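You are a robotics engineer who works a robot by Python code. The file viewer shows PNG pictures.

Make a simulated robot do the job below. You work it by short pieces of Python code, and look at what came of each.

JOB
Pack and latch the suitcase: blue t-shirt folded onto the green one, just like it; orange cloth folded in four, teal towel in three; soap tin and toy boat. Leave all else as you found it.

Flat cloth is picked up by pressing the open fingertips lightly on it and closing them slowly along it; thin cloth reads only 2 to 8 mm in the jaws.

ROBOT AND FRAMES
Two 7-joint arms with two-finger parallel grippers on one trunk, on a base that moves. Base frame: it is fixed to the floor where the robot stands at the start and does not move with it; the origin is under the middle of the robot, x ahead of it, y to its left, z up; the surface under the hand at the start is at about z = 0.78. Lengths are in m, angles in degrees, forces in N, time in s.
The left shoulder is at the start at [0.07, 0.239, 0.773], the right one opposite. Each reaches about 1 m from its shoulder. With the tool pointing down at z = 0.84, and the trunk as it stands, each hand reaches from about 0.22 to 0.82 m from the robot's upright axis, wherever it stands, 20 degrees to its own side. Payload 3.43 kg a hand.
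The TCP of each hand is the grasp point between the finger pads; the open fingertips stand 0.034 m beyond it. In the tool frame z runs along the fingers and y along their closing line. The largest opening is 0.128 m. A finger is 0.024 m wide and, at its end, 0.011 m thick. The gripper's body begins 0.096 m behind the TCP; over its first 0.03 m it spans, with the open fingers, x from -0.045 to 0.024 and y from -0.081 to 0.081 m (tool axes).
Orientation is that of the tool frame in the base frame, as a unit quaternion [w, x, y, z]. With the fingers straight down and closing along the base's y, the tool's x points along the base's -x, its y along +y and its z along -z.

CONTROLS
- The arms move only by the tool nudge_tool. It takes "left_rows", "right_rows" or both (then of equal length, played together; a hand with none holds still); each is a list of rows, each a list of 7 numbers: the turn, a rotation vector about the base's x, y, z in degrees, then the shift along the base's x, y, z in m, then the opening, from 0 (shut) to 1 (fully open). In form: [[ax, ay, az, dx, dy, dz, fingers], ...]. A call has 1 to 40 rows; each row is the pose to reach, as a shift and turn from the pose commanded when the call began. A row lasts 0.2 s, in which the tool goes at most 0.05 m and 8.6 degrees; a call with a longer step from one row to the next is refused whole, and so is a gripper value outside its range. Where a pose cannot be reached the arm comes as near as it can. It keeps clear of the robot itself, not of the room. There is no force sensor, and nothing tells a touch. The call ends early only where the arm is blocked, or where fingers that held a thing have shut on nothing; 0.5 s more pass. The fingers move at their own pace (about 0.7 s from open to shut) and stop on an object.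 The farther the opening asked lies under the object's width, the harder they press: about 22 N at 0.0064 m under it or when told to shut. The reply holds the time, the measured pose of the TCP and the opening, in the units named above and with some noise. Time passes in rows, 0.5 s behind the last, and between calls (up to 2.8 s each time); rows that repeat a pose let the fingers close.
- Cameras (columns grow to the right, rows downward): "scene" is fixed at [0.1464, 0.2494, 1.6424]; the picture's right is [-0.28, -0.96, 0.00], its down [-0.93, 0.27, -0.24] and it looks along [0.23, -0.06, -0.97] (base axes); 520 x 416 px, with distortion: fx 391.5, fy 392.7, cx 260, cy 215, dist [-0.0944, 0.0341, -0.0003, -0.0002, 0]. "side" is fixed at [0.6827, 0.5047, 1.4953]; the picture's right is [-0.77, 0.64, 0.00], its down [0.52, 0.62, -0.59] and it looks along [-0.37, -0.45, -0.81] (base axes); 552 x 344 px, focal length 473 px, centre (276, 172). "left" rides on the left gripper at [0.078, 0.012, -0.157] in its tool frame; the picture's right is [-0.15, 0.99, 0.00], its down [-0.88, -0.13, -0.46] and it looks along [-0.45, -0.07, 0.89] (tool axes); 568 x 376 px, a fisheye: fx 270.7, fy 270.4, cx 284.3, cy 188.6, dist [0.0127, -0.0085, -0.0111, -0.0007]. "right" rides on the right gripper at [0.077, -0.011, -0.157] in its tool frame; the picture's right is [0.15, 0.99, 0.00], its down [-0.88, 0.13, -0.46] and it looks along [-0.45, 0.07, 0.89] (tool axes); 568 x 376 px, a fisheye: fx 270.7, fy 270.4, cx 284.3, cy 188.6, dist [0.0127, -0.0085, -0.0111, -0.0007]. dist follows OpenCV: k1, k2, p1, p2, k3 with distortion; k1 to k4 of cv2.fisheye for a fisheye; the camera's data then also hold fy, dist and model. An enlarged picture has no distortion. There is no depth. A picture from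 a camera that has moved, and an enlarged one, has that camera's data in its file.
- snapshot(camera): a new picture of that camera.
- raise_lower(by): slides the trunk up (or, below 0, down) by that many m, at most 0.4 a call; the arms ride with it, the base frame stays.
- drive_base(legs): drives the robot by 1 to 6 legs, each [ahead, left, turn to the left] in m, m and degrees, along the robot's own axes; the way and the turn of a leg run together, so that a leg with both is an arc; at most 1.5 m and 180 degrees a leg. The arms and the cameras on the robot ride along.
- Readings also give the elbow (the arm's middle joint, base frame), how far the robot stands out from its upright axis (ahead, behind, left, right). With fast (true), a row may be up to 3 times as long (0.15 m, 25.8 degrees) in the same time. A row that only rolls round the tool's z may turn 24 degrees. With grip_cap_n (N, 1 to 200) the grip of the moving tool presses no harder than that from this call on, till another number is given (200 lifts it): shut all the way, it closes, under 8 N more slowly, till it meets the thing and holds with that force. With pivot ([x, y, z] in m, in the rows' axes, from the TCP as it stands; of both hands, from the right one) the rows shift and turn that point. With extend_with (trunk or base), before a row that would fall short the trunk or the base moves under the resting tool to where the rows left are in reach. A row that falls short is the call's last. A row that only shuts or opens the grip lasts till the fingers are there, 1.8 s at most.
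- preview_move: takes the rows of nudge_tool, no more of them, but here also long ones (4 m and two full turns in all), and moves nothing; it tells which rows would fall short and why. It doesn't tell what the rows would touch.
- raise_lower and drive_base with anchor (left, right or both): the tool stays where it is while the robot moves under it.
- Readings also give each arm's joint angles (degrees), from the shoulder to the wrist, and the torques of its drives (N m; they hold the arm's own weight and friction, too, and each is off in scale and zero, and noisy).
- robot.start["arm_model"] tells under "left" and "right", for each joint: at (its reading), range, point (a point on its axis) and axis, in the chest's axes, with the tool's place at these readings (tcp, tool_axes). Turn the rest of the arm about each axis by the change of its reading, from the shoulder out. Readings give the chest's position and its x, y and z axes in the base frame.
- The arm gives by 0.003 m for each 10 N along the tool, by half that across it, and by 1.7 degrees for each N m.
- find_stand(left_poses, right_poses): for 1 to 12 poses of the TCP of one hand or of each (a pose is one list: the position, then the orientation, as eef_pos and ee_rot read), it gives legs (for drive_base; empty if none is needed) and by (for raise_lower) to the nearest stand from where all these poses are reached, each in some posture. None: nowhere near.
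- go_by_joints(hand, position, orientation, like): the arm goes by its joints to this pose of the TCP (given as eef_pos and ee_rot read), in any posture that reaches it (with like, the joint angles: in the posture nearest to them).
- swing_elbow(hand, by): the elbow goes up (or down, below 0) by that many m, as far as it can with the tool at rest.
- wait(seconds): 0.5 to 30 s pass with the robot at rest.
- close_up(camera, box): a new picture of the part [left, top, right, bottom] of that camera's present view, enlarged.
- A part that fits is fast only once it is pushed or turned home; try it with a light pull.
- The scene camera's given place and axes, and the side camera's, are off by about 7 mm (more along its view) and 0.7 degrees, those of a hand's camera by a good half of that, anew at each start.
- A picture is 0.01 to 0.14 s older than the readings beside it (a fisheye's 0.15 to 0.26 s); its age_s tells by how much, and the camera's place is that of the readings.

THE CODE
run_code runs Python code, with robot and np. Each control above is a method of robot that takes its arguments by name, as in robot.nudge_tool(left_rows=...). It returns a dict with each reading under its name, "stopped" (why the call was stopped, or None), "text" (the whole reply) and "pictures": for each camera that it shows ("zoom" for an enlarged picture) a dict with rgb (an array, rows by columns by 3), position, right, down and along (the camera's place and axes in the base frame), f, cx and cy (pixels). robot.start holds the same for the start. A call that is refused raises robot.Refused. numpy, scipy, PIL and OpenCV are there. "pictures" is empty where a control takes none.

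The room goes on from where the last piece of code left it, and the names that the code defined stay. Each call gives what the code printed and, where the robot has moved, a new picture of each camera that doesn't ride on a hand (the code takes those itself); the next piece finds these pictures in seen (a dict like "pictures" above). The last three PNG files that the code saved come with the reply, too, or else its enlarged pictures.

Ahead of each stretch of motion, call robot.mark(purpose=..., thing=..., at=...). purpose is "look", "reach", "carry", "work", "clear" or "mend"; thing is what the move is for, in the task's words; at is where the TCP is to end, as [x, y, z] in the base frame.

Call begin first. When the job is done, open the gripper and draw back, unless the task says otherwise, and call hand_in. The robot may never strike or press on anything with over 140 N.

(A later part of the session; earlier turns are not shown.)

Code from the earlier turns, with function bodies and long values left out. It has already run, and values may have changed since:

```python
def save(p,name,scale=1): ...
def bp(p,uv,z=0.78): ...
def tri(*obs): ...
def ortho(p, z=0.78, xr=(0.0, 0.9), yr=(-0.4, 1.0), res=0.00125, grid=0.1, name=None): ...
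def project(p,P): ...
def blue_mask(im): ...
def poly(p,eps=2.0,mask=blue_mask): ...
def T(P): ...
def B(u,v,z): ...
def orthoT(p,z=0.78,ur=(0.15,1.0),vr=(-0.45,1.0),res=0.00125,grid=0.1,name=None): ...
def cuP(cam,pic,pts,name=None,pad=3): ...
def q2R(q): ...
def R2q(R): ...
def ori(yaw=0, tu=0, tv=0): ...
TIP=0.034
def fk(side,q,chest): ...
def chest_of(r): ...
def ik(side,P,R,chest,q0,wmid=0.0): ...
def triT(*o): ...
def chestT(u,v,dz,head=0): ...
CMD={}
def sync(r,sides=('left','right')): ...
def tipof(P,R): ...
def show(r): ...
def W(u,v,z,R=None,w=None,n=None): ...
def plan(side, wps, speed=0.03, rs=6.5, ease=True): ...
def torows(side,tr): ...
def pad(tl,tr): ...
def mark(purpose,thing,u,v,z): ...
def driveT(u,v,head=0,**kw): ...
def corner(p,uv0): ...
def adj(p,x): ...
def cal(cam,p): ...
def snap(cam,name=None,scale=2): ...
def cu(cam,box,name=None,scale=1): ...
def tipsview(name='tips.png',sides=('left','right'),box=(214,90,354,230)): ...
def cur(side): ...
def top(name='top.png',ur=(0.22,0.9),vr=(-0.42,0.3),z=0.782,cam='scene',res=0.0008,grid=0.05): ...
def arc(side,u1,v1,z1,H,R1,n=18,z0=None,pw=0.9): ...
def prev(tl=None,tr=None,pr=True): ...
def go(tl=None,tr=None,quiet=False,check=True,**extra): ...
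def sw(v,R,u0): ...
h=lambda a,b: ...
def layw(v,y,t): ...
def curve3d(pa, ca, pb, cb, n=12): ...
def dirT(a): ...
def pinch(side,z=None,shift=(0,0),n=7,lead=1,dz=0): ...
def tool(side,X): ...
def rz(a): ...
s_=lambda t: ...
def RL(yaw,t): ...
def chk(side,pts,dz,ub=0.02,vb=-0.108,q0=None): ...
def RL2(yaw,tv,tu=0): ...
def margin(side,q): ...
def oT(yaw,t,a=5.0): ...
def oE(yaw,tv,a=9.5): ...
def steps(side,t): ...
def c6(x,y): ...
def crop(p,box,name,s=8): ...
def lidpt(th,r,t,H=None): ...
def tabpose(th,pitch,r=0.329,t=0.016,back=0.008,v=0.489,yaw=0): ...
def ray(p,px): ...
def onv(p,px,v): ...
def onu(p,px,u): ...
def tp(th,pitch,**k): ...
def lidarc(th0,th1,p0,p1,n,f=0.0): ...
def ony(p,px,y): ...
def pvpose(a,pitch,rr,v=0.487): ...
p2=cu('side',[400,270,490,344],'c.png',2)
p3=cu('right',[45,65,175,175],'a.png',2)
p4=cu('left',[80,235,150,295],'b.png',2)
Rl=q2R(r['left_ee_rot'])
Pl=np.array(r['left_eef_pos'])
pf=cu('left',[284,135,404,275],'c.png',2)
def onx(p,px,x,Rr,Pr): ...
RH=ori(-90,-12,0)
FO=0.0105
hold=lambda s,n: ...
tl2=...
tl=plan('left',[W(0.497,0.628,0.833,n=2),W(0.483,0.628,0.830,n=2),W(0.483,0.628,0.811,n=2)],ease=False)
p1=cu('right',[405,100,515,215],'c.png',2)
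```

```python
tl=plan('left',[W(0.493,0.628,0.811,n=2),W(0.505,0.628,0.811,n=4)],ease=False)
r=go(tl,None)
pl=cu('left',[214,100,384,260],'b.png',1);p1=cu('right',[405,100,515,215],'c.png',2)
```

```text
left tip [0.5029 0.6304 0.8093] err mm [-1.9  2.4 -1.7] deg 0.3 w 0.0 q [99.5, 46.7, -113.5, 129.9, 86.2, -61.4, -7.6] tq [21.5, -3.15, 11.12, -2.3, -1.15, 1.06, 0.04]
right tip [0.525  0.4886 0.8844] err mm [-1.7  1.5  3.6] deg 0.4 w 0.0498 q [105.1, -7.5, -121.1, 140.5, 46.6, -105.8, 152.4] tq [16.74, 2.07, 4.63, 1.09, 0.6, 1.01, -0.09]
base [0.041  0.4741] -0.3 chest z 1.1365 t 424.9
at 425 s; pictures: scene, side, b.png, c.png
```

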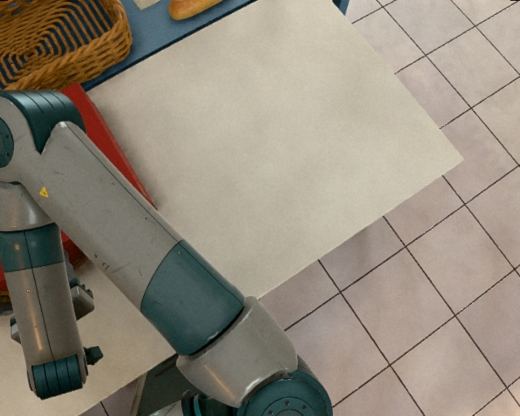

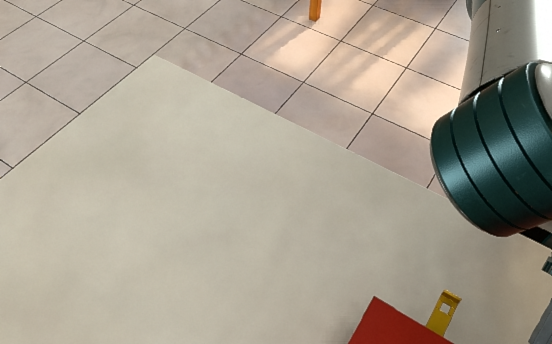

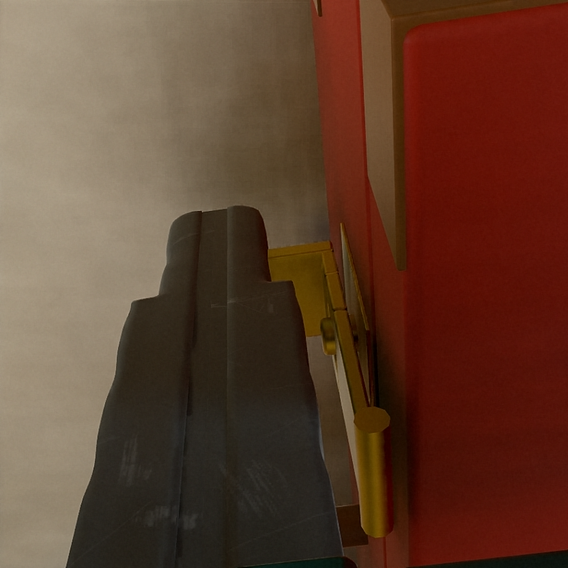

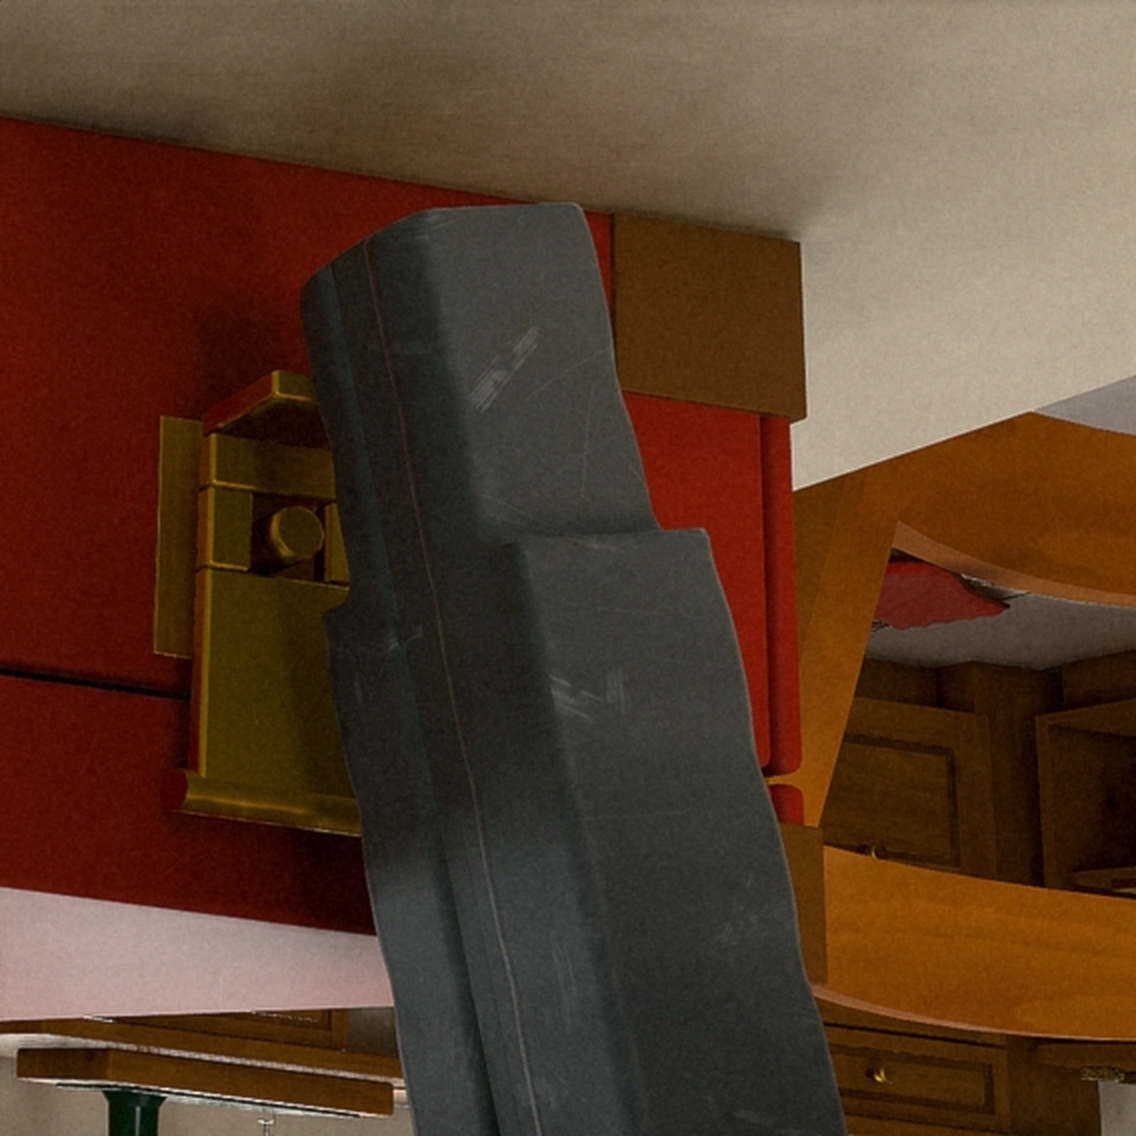

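```python
pa=cu('left',[284,150,354,240],'a.png',2)
tl=plan('left',[W(0.512,0.628,0.811,n=4)],ease=False)
r=go(tl,None)
pb=cu('left',[284,150,354,240],'b.png',2);p1b=cu('right',[405,100,515,215],'c.png',2)
```

```text
left tip [0.5073 0.6306 0.8095] err mm [-4.3  2.6 -1.5] deg 0.7 w 0.0 q [99.4, 46.5, -113.3, 128.9, 87.1, -61.5, -8.7] tq [22.61, -3.07, 12.5, -4.8, -2.17, 1.29, 0.05]
right tip [0.5277 0.4888 0.8843] err mm [1.  1.9 3.4] deg 0.7 w 0.0498 q [105.1, -7.5, -121.1, 140.1, 46.7, -105.9, 152.5] tq [14.8, 0.76, 4.28, 3.12, 0.9, 1.69, -0.28]
base [0.041  0.4741] -0.3 chest z 1.1365 t 426.1
at 426 s; pictures: scene, side, a.png, b.png, c.png
```

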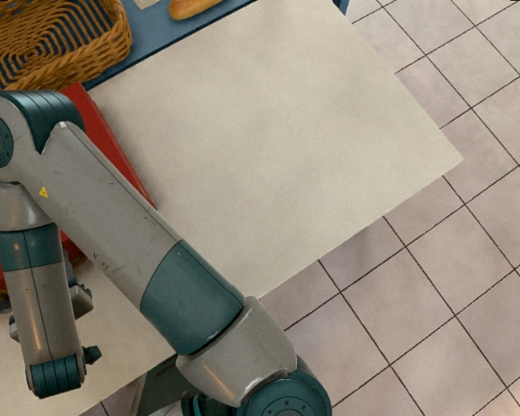

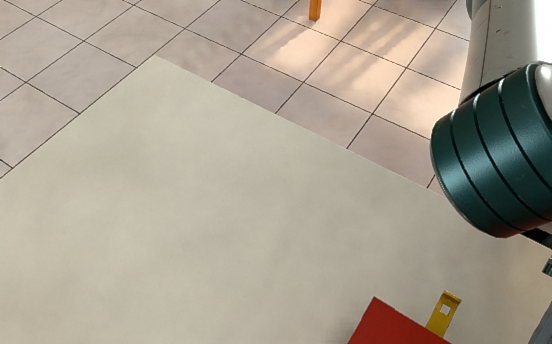

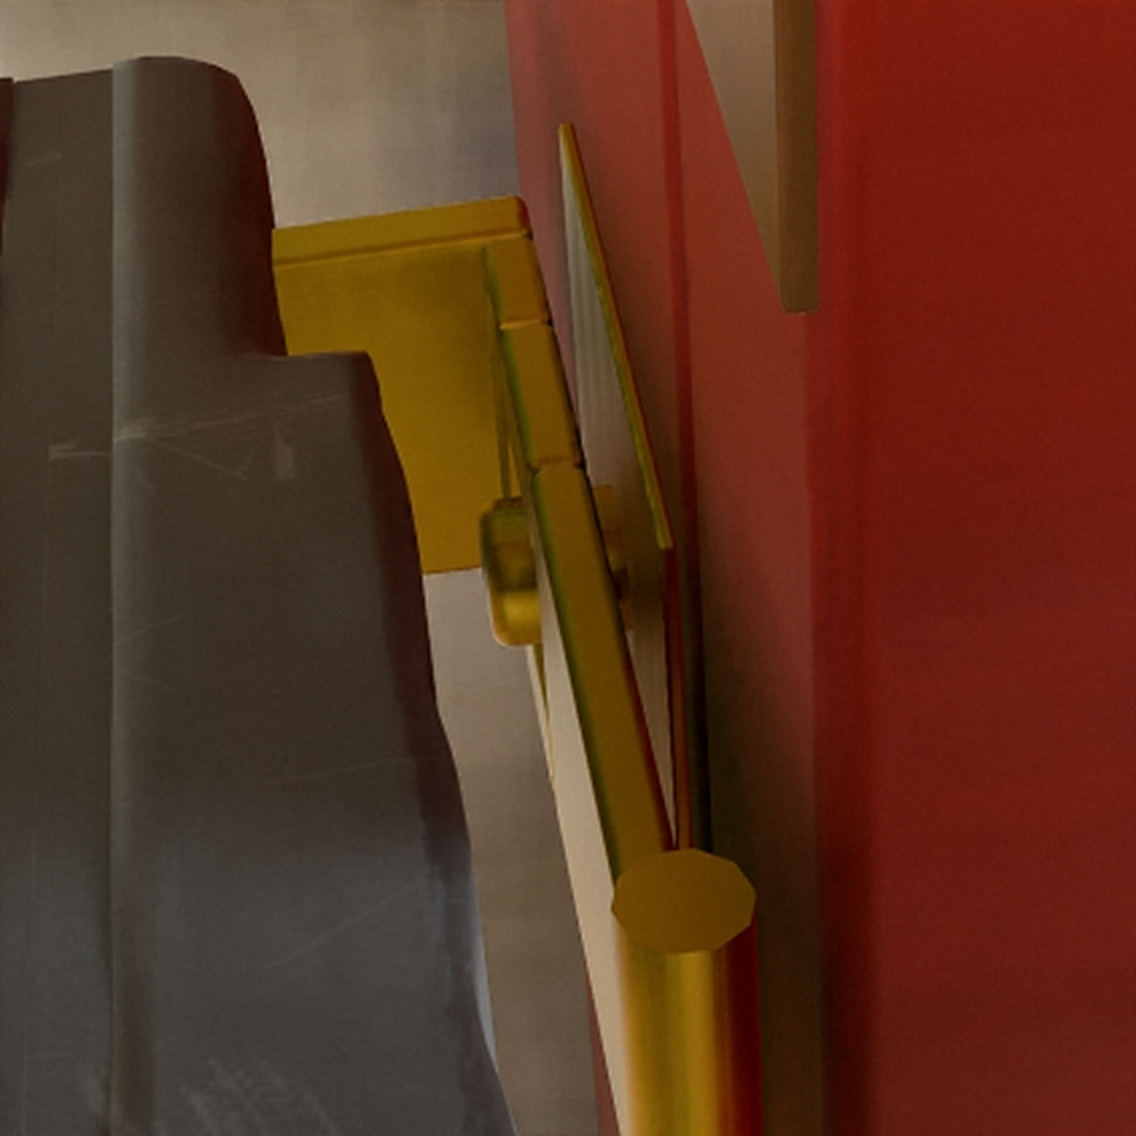

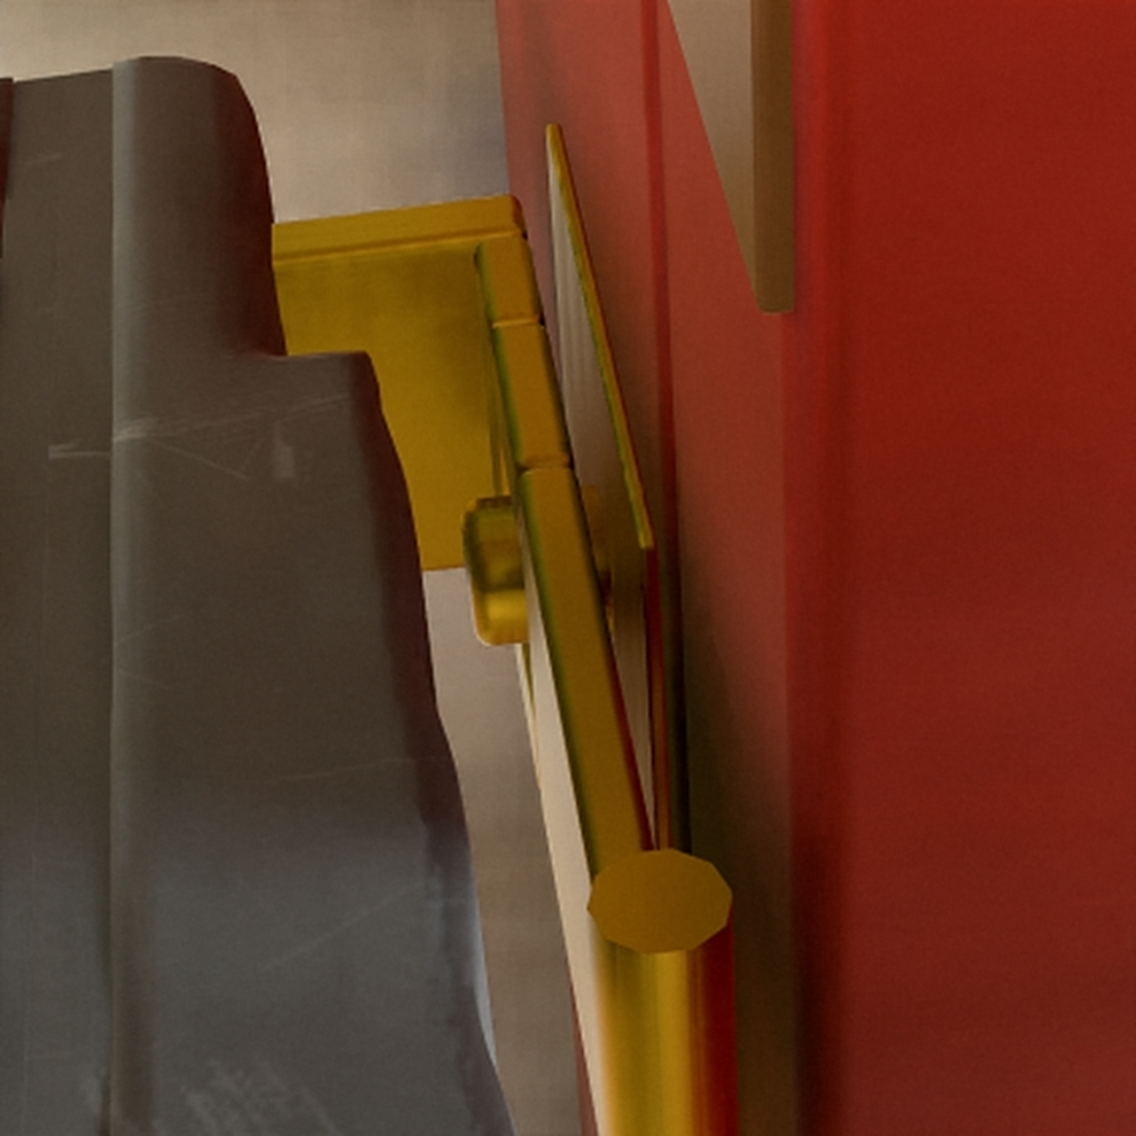

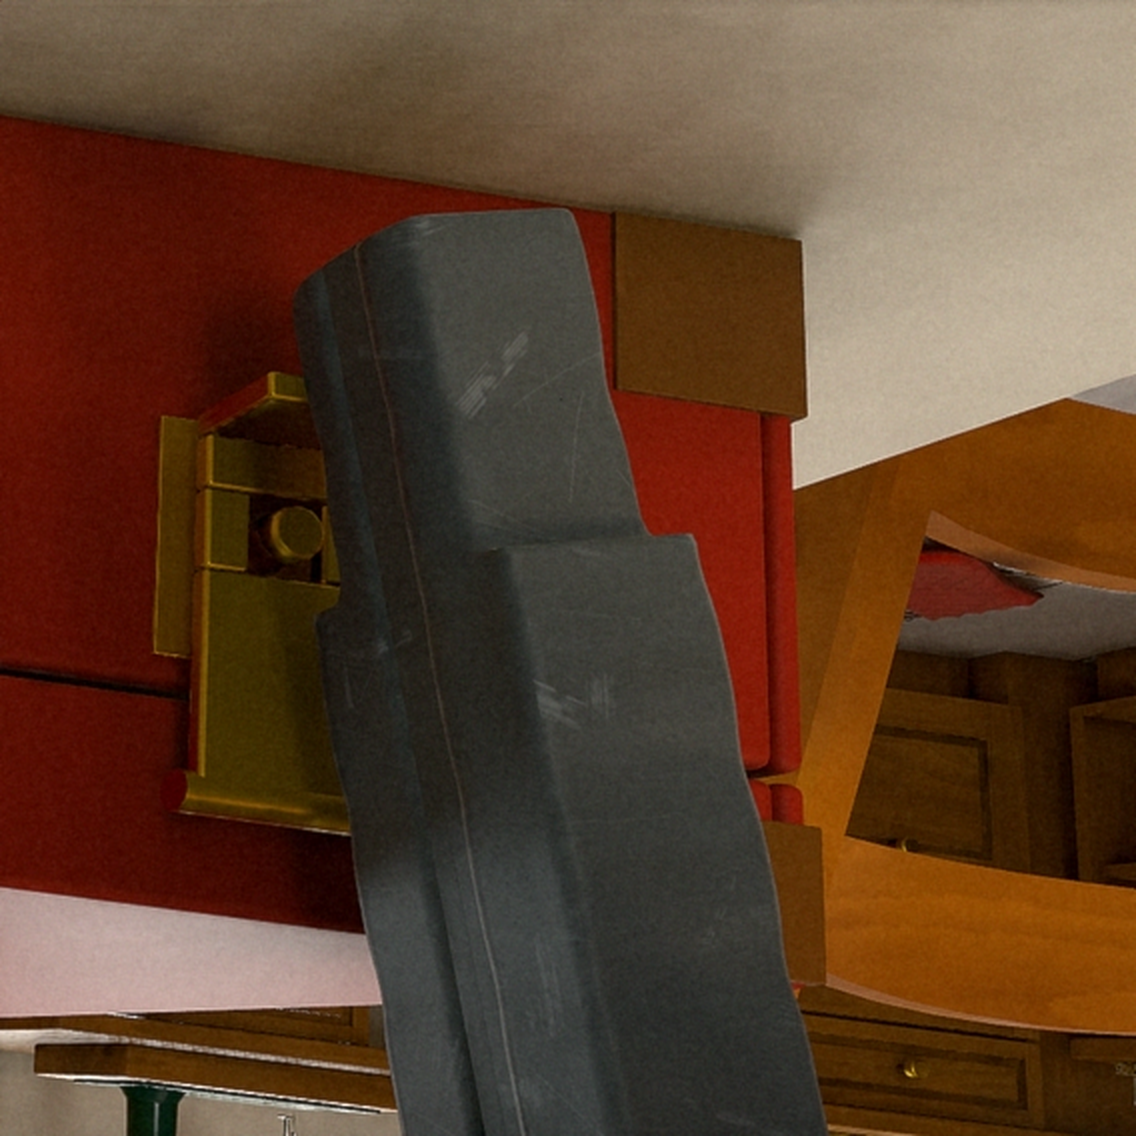

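```python
def ang(p,a,b,v):
    A=onv(p,h(*a),v);Bq=onv(p,h(*b),v);return A,Bq,np.degrees(np.arctan2(Bq[0]-A[0],Bq[2]-A[2]))
print('hasp',ang(pb,(503,240),(620,850),0.640));print('wall',ang(pb,(555,127),(648,548),0.6435))
mark('clear','left latch',0.49,0.63,0.93)
tl=plan('left',[W(0.490,0.628,0.815,n=3),W(0.487,0.63,0.86,n=2),W(0.50,0.63,0.925,n=3)])
r=go(tl,None)
p1b=cu('right',[405,100,515,215],'c.png',2);p3=cu('right',[45,65,175,175],'a.png',1);p2=cu('side',[400,270,490,344],'b.png',1)
```

```text
hasp (array([0.5298, 0.64  , 0.8241]), array([0.5298, 0.64  , 0.8712]), np.float64(0.0))
wall (array([0.5335, 0.6435, 0.8189]), array([0.5335, 0.6435, 0.8553]), np.float64(0.0))
left tip [0.5005 0.6321 0.9245] err mm [ 0.6  2.2 -0.6] deg 0.2 w 0.0 q [111.3, 48.6, -106.9, 131.1, 102.3, -68.6, -10.5] tq [19.01, -4.92, 9.25, -2.27, 0.25, 0.22, 0.07]
right tip [0.5277 0.4889 0.8843] err mm [1.  2.  3.3] deg 0.8 w 0.0498 q [104.9, -7.6, -121.3, 140.1, 46.5, -106.1, 152.7] tq [15.29, 1.35, 3.75, 3.93, 1.18, 1.39, -0.16]
base [0.041 0.474] -0.3 chest z 1.1379 t 428.3
at 428 s; pictures: scene, side, c.png, a.png, b.png
```

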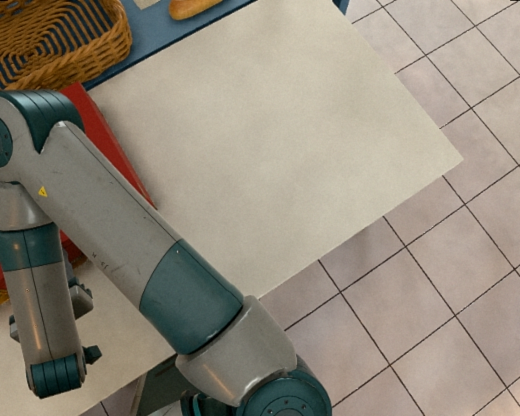

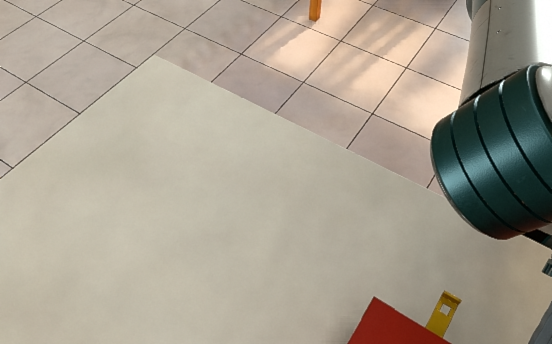

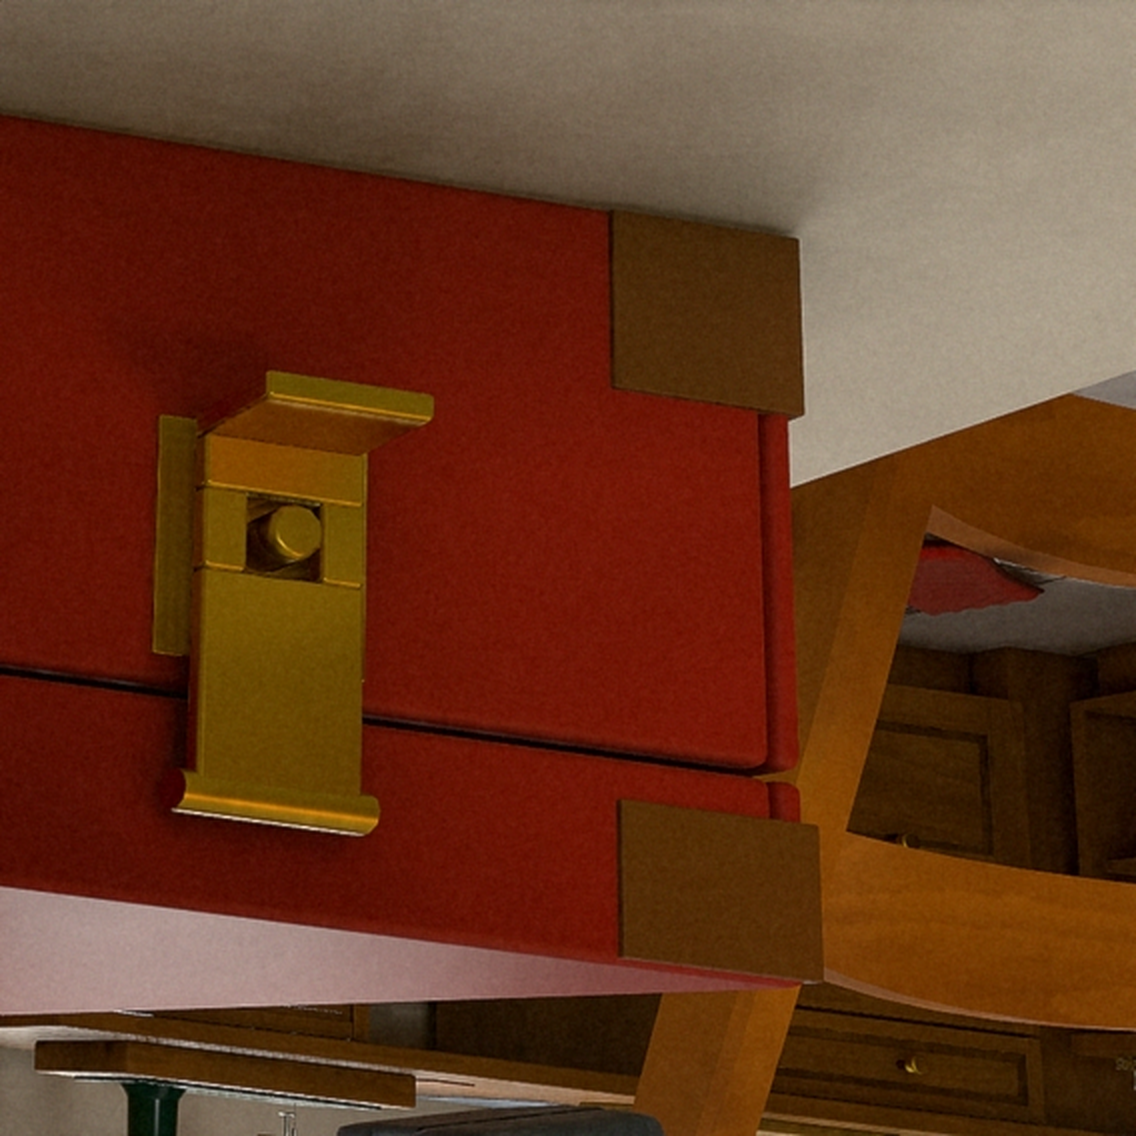

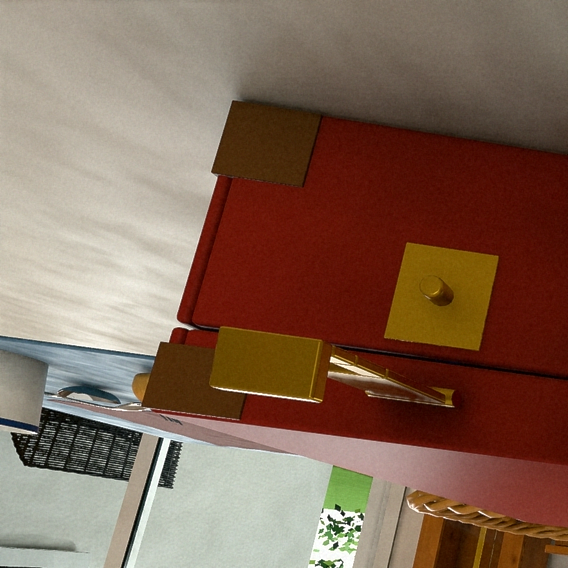

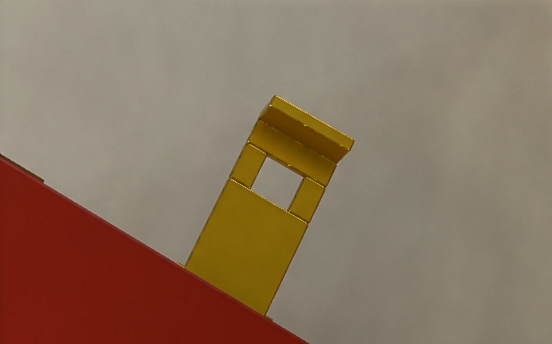

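```python
print(triT((p3,(313,402)),(p2,(354,141))),triT((p3,(210,386)),(p2,(275,96))),triT((p3,(455,398)),(p2,(271,321))))
RG=ori(90,12,0)
a=cur('right')
tr=plan('right',[W(a[0],a[1],a[2]+0.004,n=1),W(a[0],a[1],a[2]+0.004,w=0.066,n=1),W(a[0]-0.02,a[1],a[2]+0.03,ori(0,0,-48),n=3),W(0.49,0.42,0.95,ori(40,4,-22),w=0.03,n=8),W(0.472,0.352,0.935,ori(85,11,-2),w=0.0,n=8),W(0.4705,0.349,0.909,RG,n=3)])
tl=plan('left',[W(0.503,0.63,0.927,n=8),W(0.59,0.57,0.935,ori(-90,-8,0),n=8),W(0.635,0.50,0.925,ori(-90,-5,0),n=5),W(0.64,0.49,0.897,n=3)])
print(steps('right',tr),len(tl),len(tr));prev(tl,tr)
```

```text
(array([0.4742, 0.3619, 0.8979]), [0.0005, 0.0005]) (array([0.4739, 0.3386, 0.8974]), [0.0004, 0.0004]) (array([0.5254, 0.3642, 0.8788]), [0.0007, 0.0007])
6.019040931956277 24 24
24 rows: every row is in reach
at 428 s; pictures: scene, side
```

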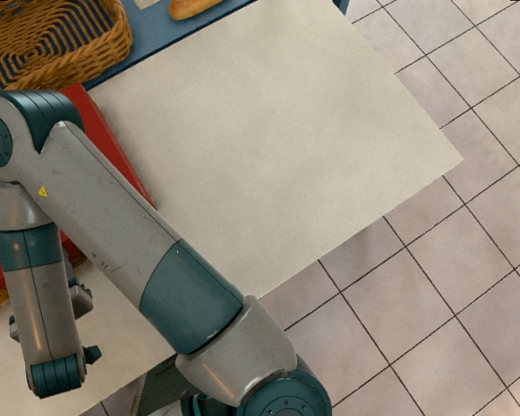

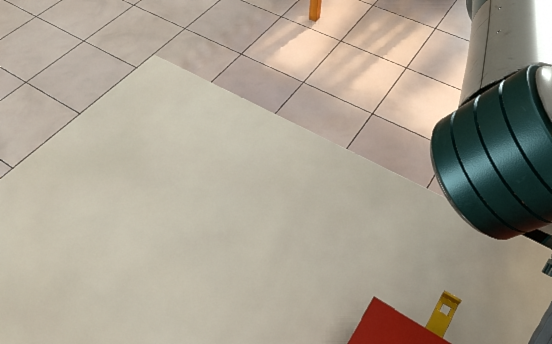

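```python
mark('reach','right latch',0.4705,0.350,0.90)
r=go(tl,tr)
pr_=cu('right',[184,100,354,260],'a.png',1);pl=snap('left','b.png')
```

```text
left tip [0.6406 0.49   0.8971] err mm [ 0.8 -0.1  0.1] deg 0.4 w 0.0 q [105.9, 19.6, -107.8, 97.4, 105.1, -71.4, -16.3] tq [24.73, -1.25, 9.62, -2.3, 0.23, 0.15, 0.11]
right tip [0.4708 0.3497 0.9095] err mm [0.4 1.  0.5] deg 0.4 w 0.0 q [113.9, 40.9, -111.6, 135.2, 99.2, -62.1, -0.9] tq [19.05, -3.94, 8.09, -1.45, 0.03, 0.14, -0.22]
base [0.041 0.474] -0.3 chest z 1.1373 t 434.5
at 435 s; pictures: scene, side, a.png, b.png
```

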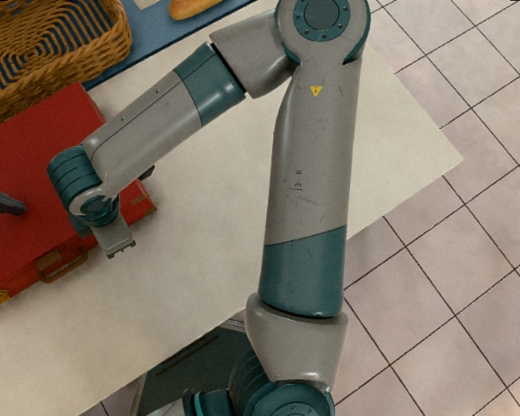

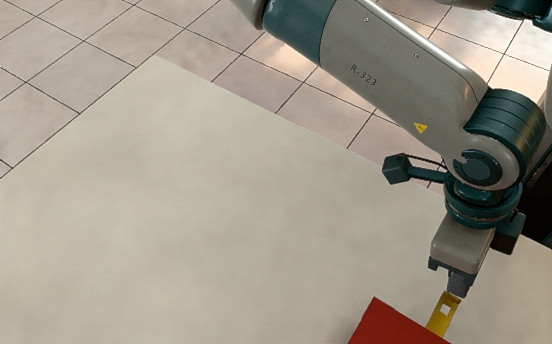

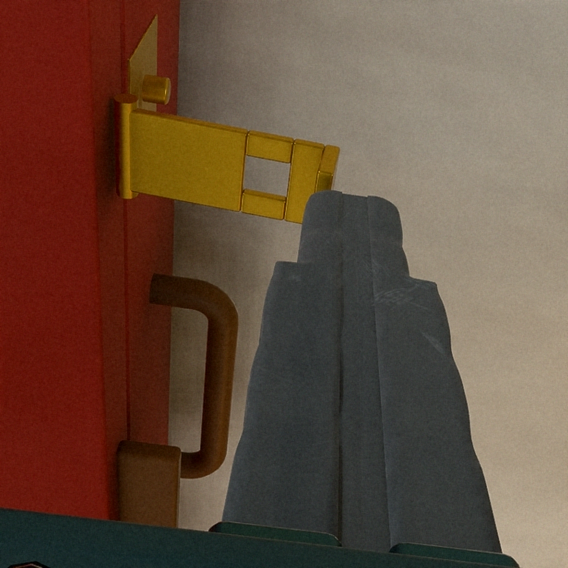

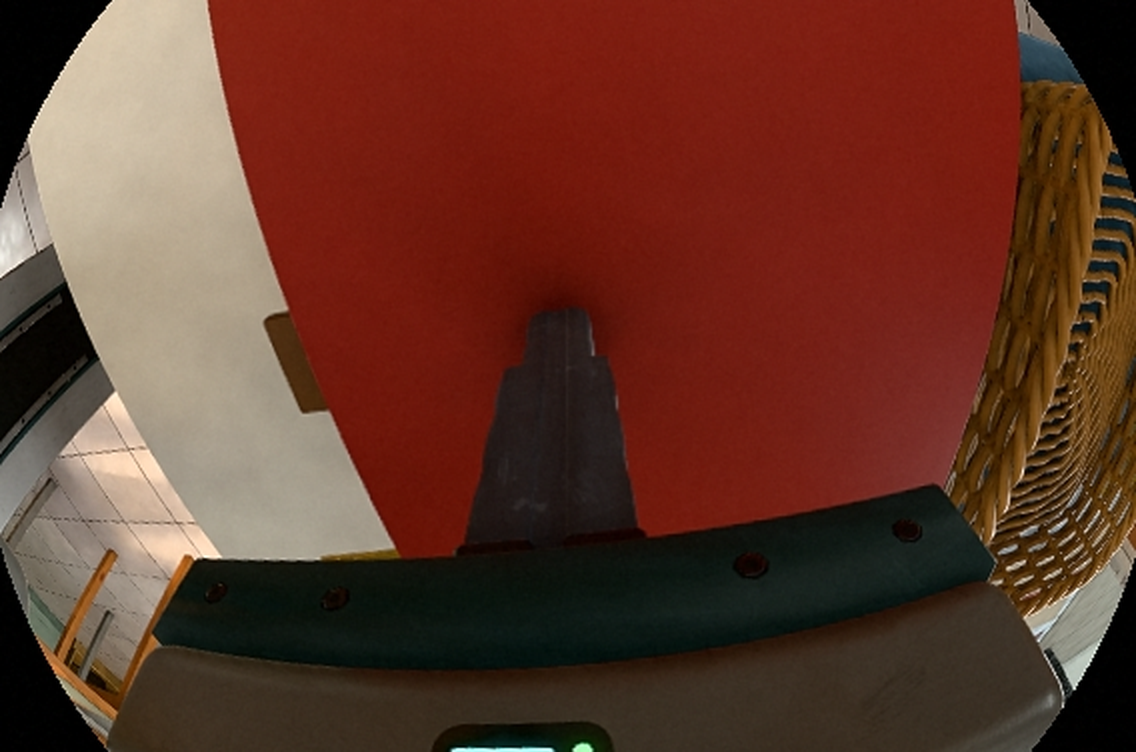

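```python
mark('work','right latch',0.507,0.350,0.813)
hu,hz,er=0.5262,0.878,0.056
E=lambda f:(hu-er*np.sin(np.radians(f)),hz-er*np.cos(np.radians(f)))
wp=[W(E(108)[0]-0.003,0.3495,E(108)[1]+0.002,n=1)]+[W(E(f)[0]-0.003,0.3495,E(f)[1]+0.002,n=1) for f in (97,85,73,61,52,46)]
wp+=[W(E(46)[0]-0.010,0.3495,E(46)[1]+0.005,n=1),W(E(46)[0]-0.017,0.3495,E(46)[1]+0.002,n=1),W(E(46)[0]-0.016,0.3495,E(46)[1]-0.010,n=2)]
wp+=[W(E(f)[0]-FO,0.3495,E(f)[1]-0.010,n=1) for f in (44,37,30,24)]
tr=plan('right',wp,ease=False)
tl=plan('left',[W(0.64,0.49,0.889,n=3)])
r=go(tl,tr)
pr_=cu('right',[184,100,354,260],'a.png',2)
```

```text
left tip [0.6406 0.4901 0.897 ] err mm [ 0.7 -0.1  8. ] deg 0.4 w 0.0 q [105.7, 19.4, -107.8, 97.1, 104.9, -71.7, -16.3] tq [16.5, -2.23, 3.63, -1.32, -0.09, 0.48, 0.07]
right tip [0.4906 0.3502 0.8169] err mm [-2.1  0.8  0.1] deg 0.4 w 0.0 q [103.2, 39.1, -116.9, 130.7, 86.2, -57.6, -0.8] tq [21.85, -2.05, 8.31, -1.27, -0.6, 0.52, -0.21]
base [0.041 0.474] -0.3 chest z 1.1374 t 438.0
at 438 s; pictures: scene, side, a.png
```

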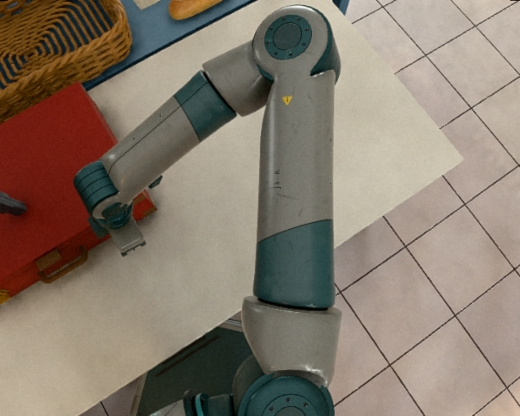

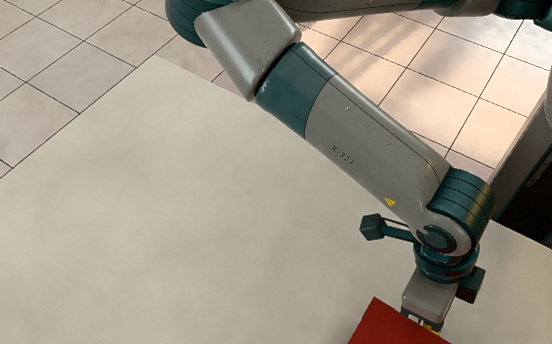

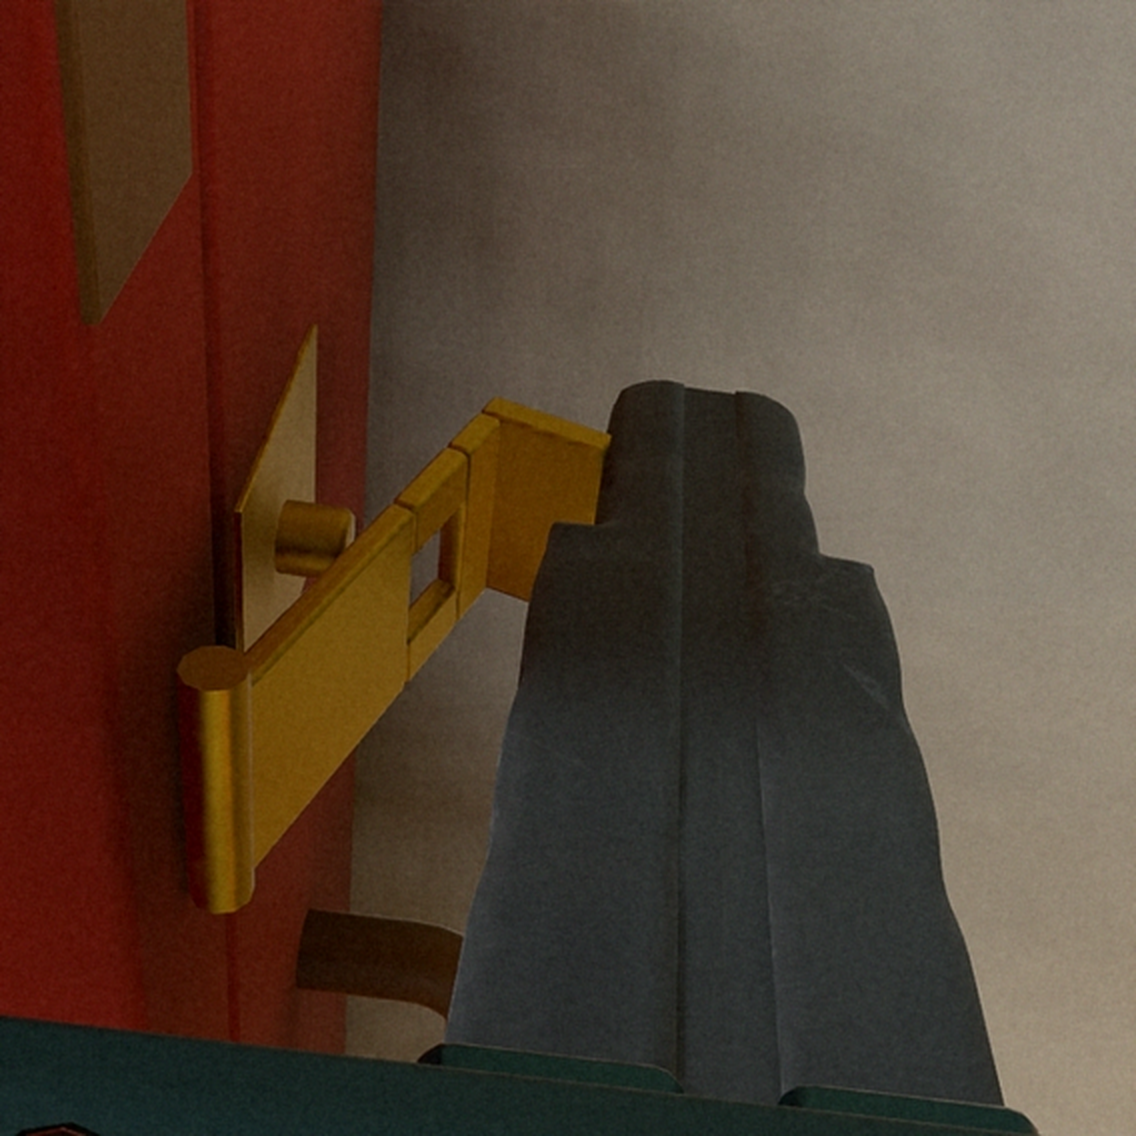

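```python
tr=plan('right',[W(0.500,0.3495,0.8145,n=2),W(0.509,0.3495,0.8135,n=4)],ease=False)
r=go(None,tr)
pb=cu('right',[214,135,294,235],'a.png',2)
```

```text
left tip [0.6406 0.4901 0.897 ] err mm [ 0.7 -0.1  8. ] deg 0.4 w 0.0 q [105.7, 19.4, -107.8, 97.1, 104.9, -71.7, -16.3] tq [16.33, -2.25, 3.79, -1.28, -0.12, 0.51, 0.09]
right tip [0.5058 0.3505 0.8123] err mm [-2.8  1.  -1.2] deg 0.7 w 0.0 q [102.5, 38.8, -116.7, 127.8, 87.5, -57.4, -3.6] tq [24.23, -0.82, 10.43, -2.44, -1.07, 0.41, -0.19]
base [0.041 0.474] -0.3 chest z 1.1374 t 439.5
at 440 s; pictures: scene, side, a.png
```

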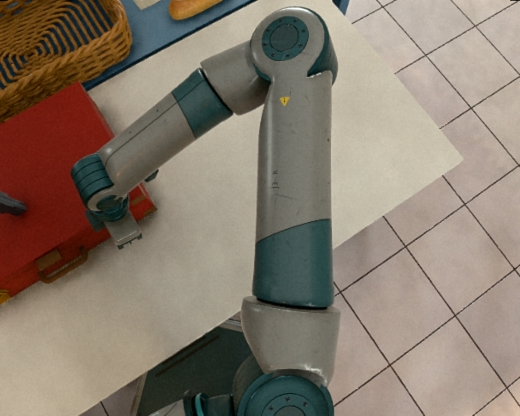

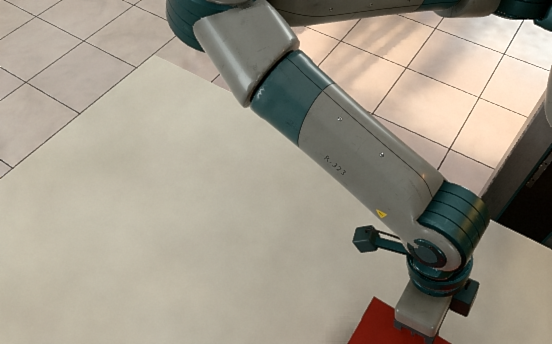

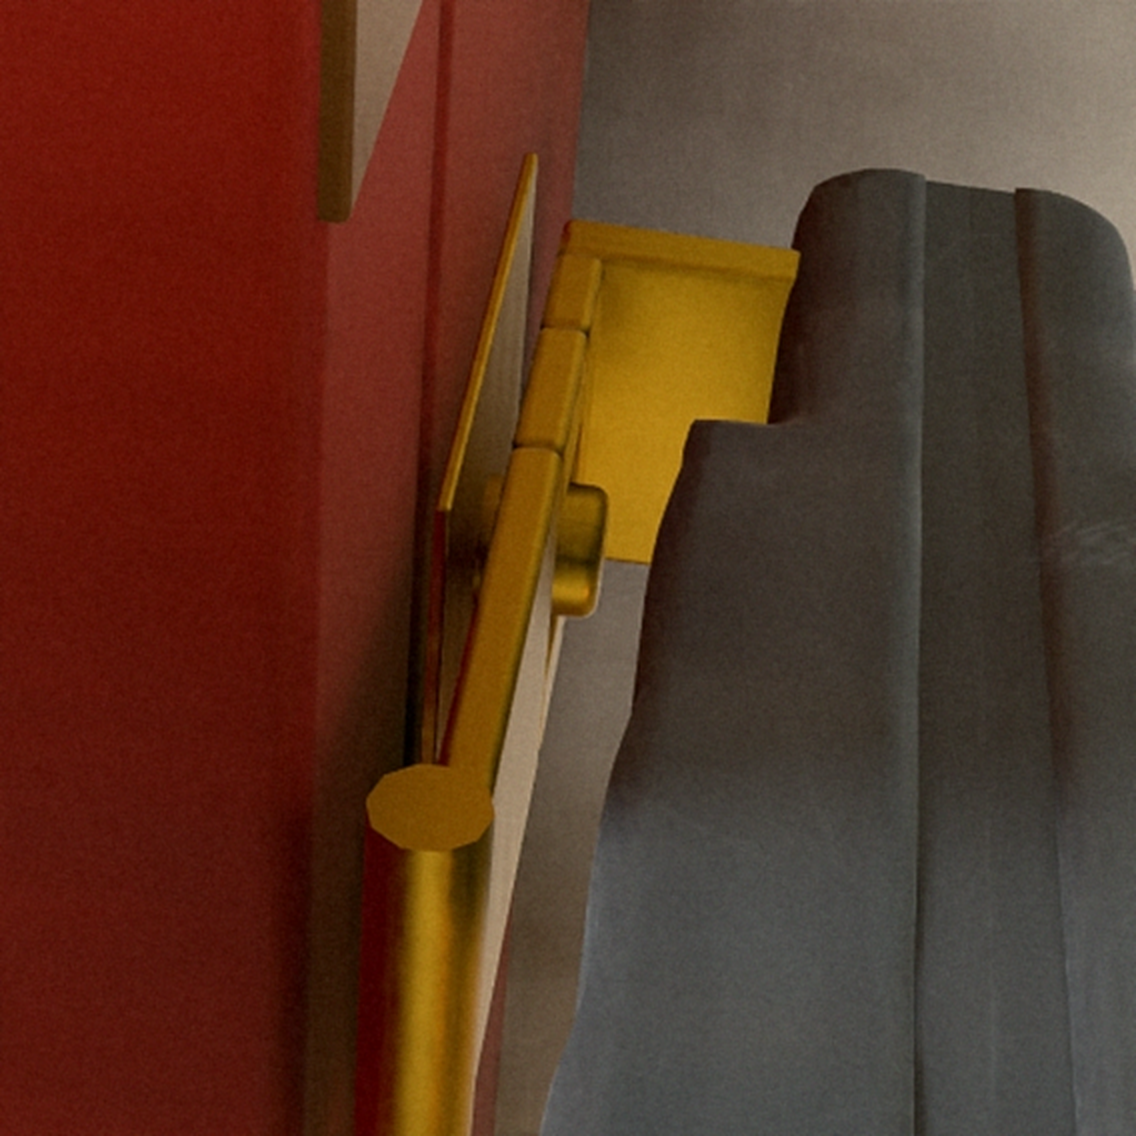

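```python
print('hasp',ang(pb,(580,258),(468,765),0.338));print('wall',ang(pb,(531,156),(444,510),0.3345))
r=go(None,plan('right',[W(0.517,0.3495,0.8135,n=4)],ease=False))
pb2=cu('right',[214,135,294,235],'a.png',2)
```

```text
hasp (array([0.5292, 0.338 , 0.8233]), array([0.5295, 0.338 , 0.8704]), np.float64(0.36493633573060597))
wall (array([0.5332, 0.3345, 0.8179]), array([0.5331, 0.3345, 0.8547]), np.float64(-0.15569466979775276))
left tip [0.6426 0.4899 0.897 ] err mm [ 2.5 -0.3  8. ] deg 0.4 w 0.0 q [105.7, 19.4, -107.9, 97.0, 104.5, -71.4, -16.3] tq [16.17, -3.61, 3.95, 1.47, 1.38, 0.17, 0.17]
right tip [0.511  0.3493 0.813 ] err mm [-5.4 -0.  -0.5] deg 1.1 w 0.0 q [102.9, 38.4, -117.3, 126.4, 89.0, -57.0, -5.2] tq [26.46, -1.32, 11.48, -5.82, -2.69, 1.35, -0.25]
base [0.041 0.474] -0.3 chest z 1.138 t 440.7
at 441 s; pictures: scene, side, a.png
```

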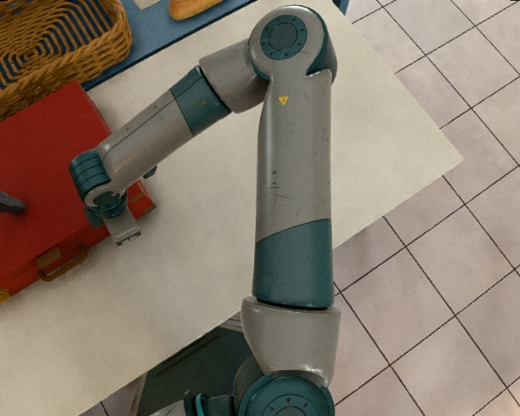

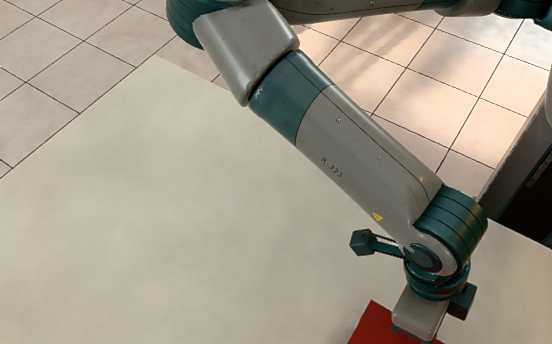

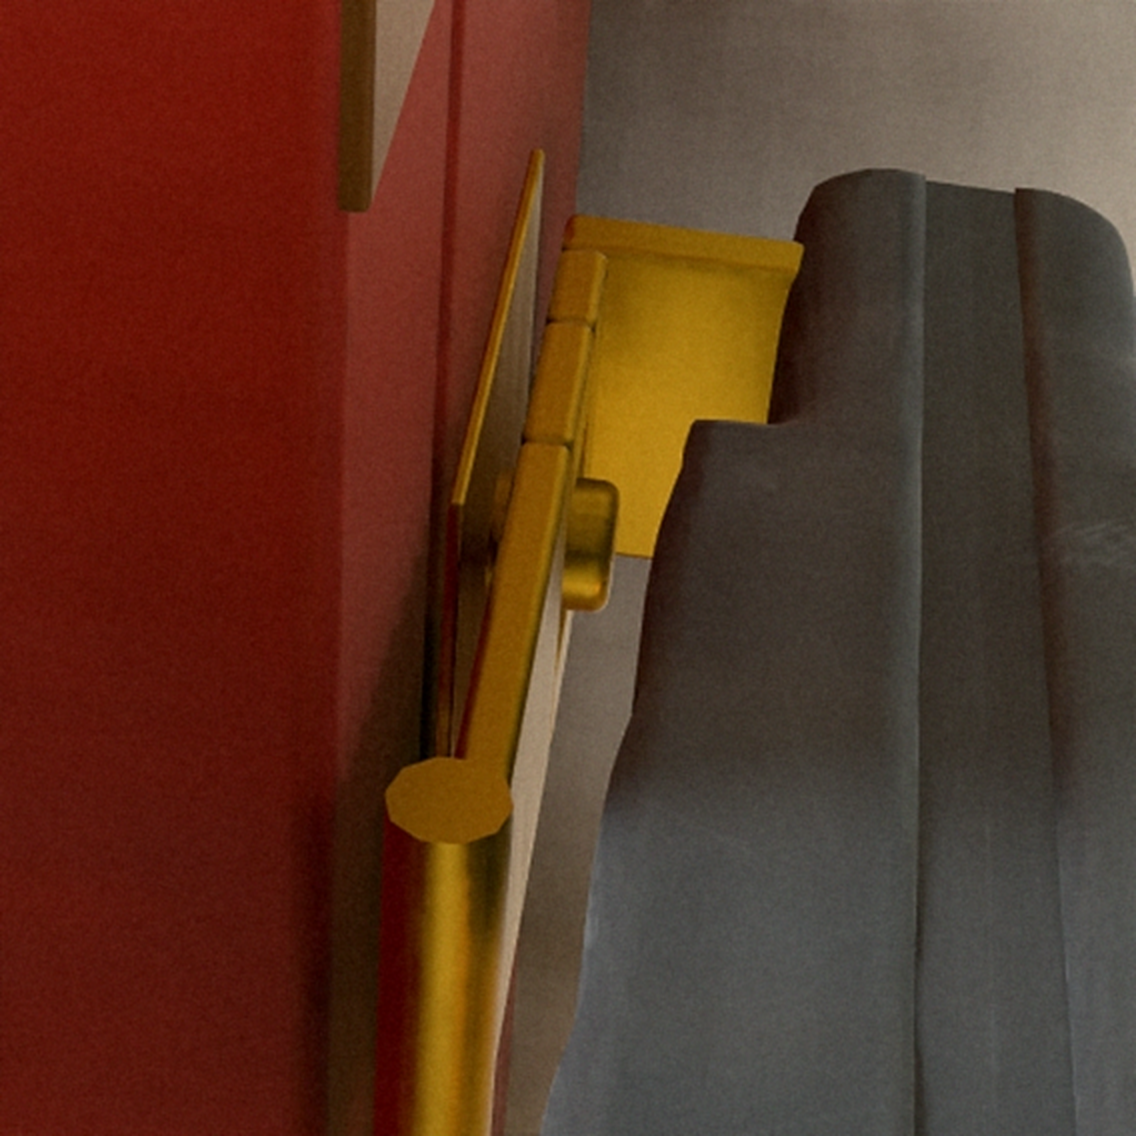

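```python
print('hasp',ang(pb2,(586,253),(488,758),0.338));print('wall',ang(pb2,(537,152),(458,503),0.3345))
mark('clear','suitcase',0.44,0.31,0.98)
tr=plan('right',[W(0.492,0.3495,0.817,n=3),W(0.47,0.335,0.88,ori(90,10,0),w=0.04,n=4),W(0.44,0.30,0.98,ori(90,8,0),w=0.128,n=6)])
tl=plan('left',[W(0.64,0.49,0.905,n=3),W(0.585,0.55,0.95,w=0.04,n=4),W(0.45,0.66,0.99,ori(-90,-8,0),w=0.128,n=6)])
r=go(tl,tr,grip_cap_n=200)
pl=snap('left','a.png');pr_=snap('right','b.png');ps=snap('scene','c.png')
```

```text
hasp (array([0.5343, 0.338 , 0.8215]), array([0.5343, 0.338 , 0.869 ]), np.float64(0.0))
wall (array([0.5382, 0.3345, 0.8159]), array([0.5381, 0.3345, 0.853 ]), np.float64(-0.15443568937226407))
left tip [0.4494 0.6618 0.9901] err mm [-0.7  1.9  0.1] deg 0.1 w 0.1275 q [121.3, 52.2, -103.8, 137.2, 112.0, -76.2, -8.1] tq [16.5, -6.04, 8.23, -3.14, 0.2, 0.17, 0.14]
right tip [0.4398 0.3014 0.9804] err mm [-0.1  1.4  0.4] deg 0.2 w 0.1281 q [124.1, 47.2, -108.7, 138.2, 111.5, -70.6, -5.7] tq [17.01, -5.38, 7.0, -2.36, 0.07, 0.13, -0.09]
base [0.041 0.474] -0.3 chest z 1.138 t 444.7
at 445 s; pictures: scene, side, a.png, b.png, c.png
```

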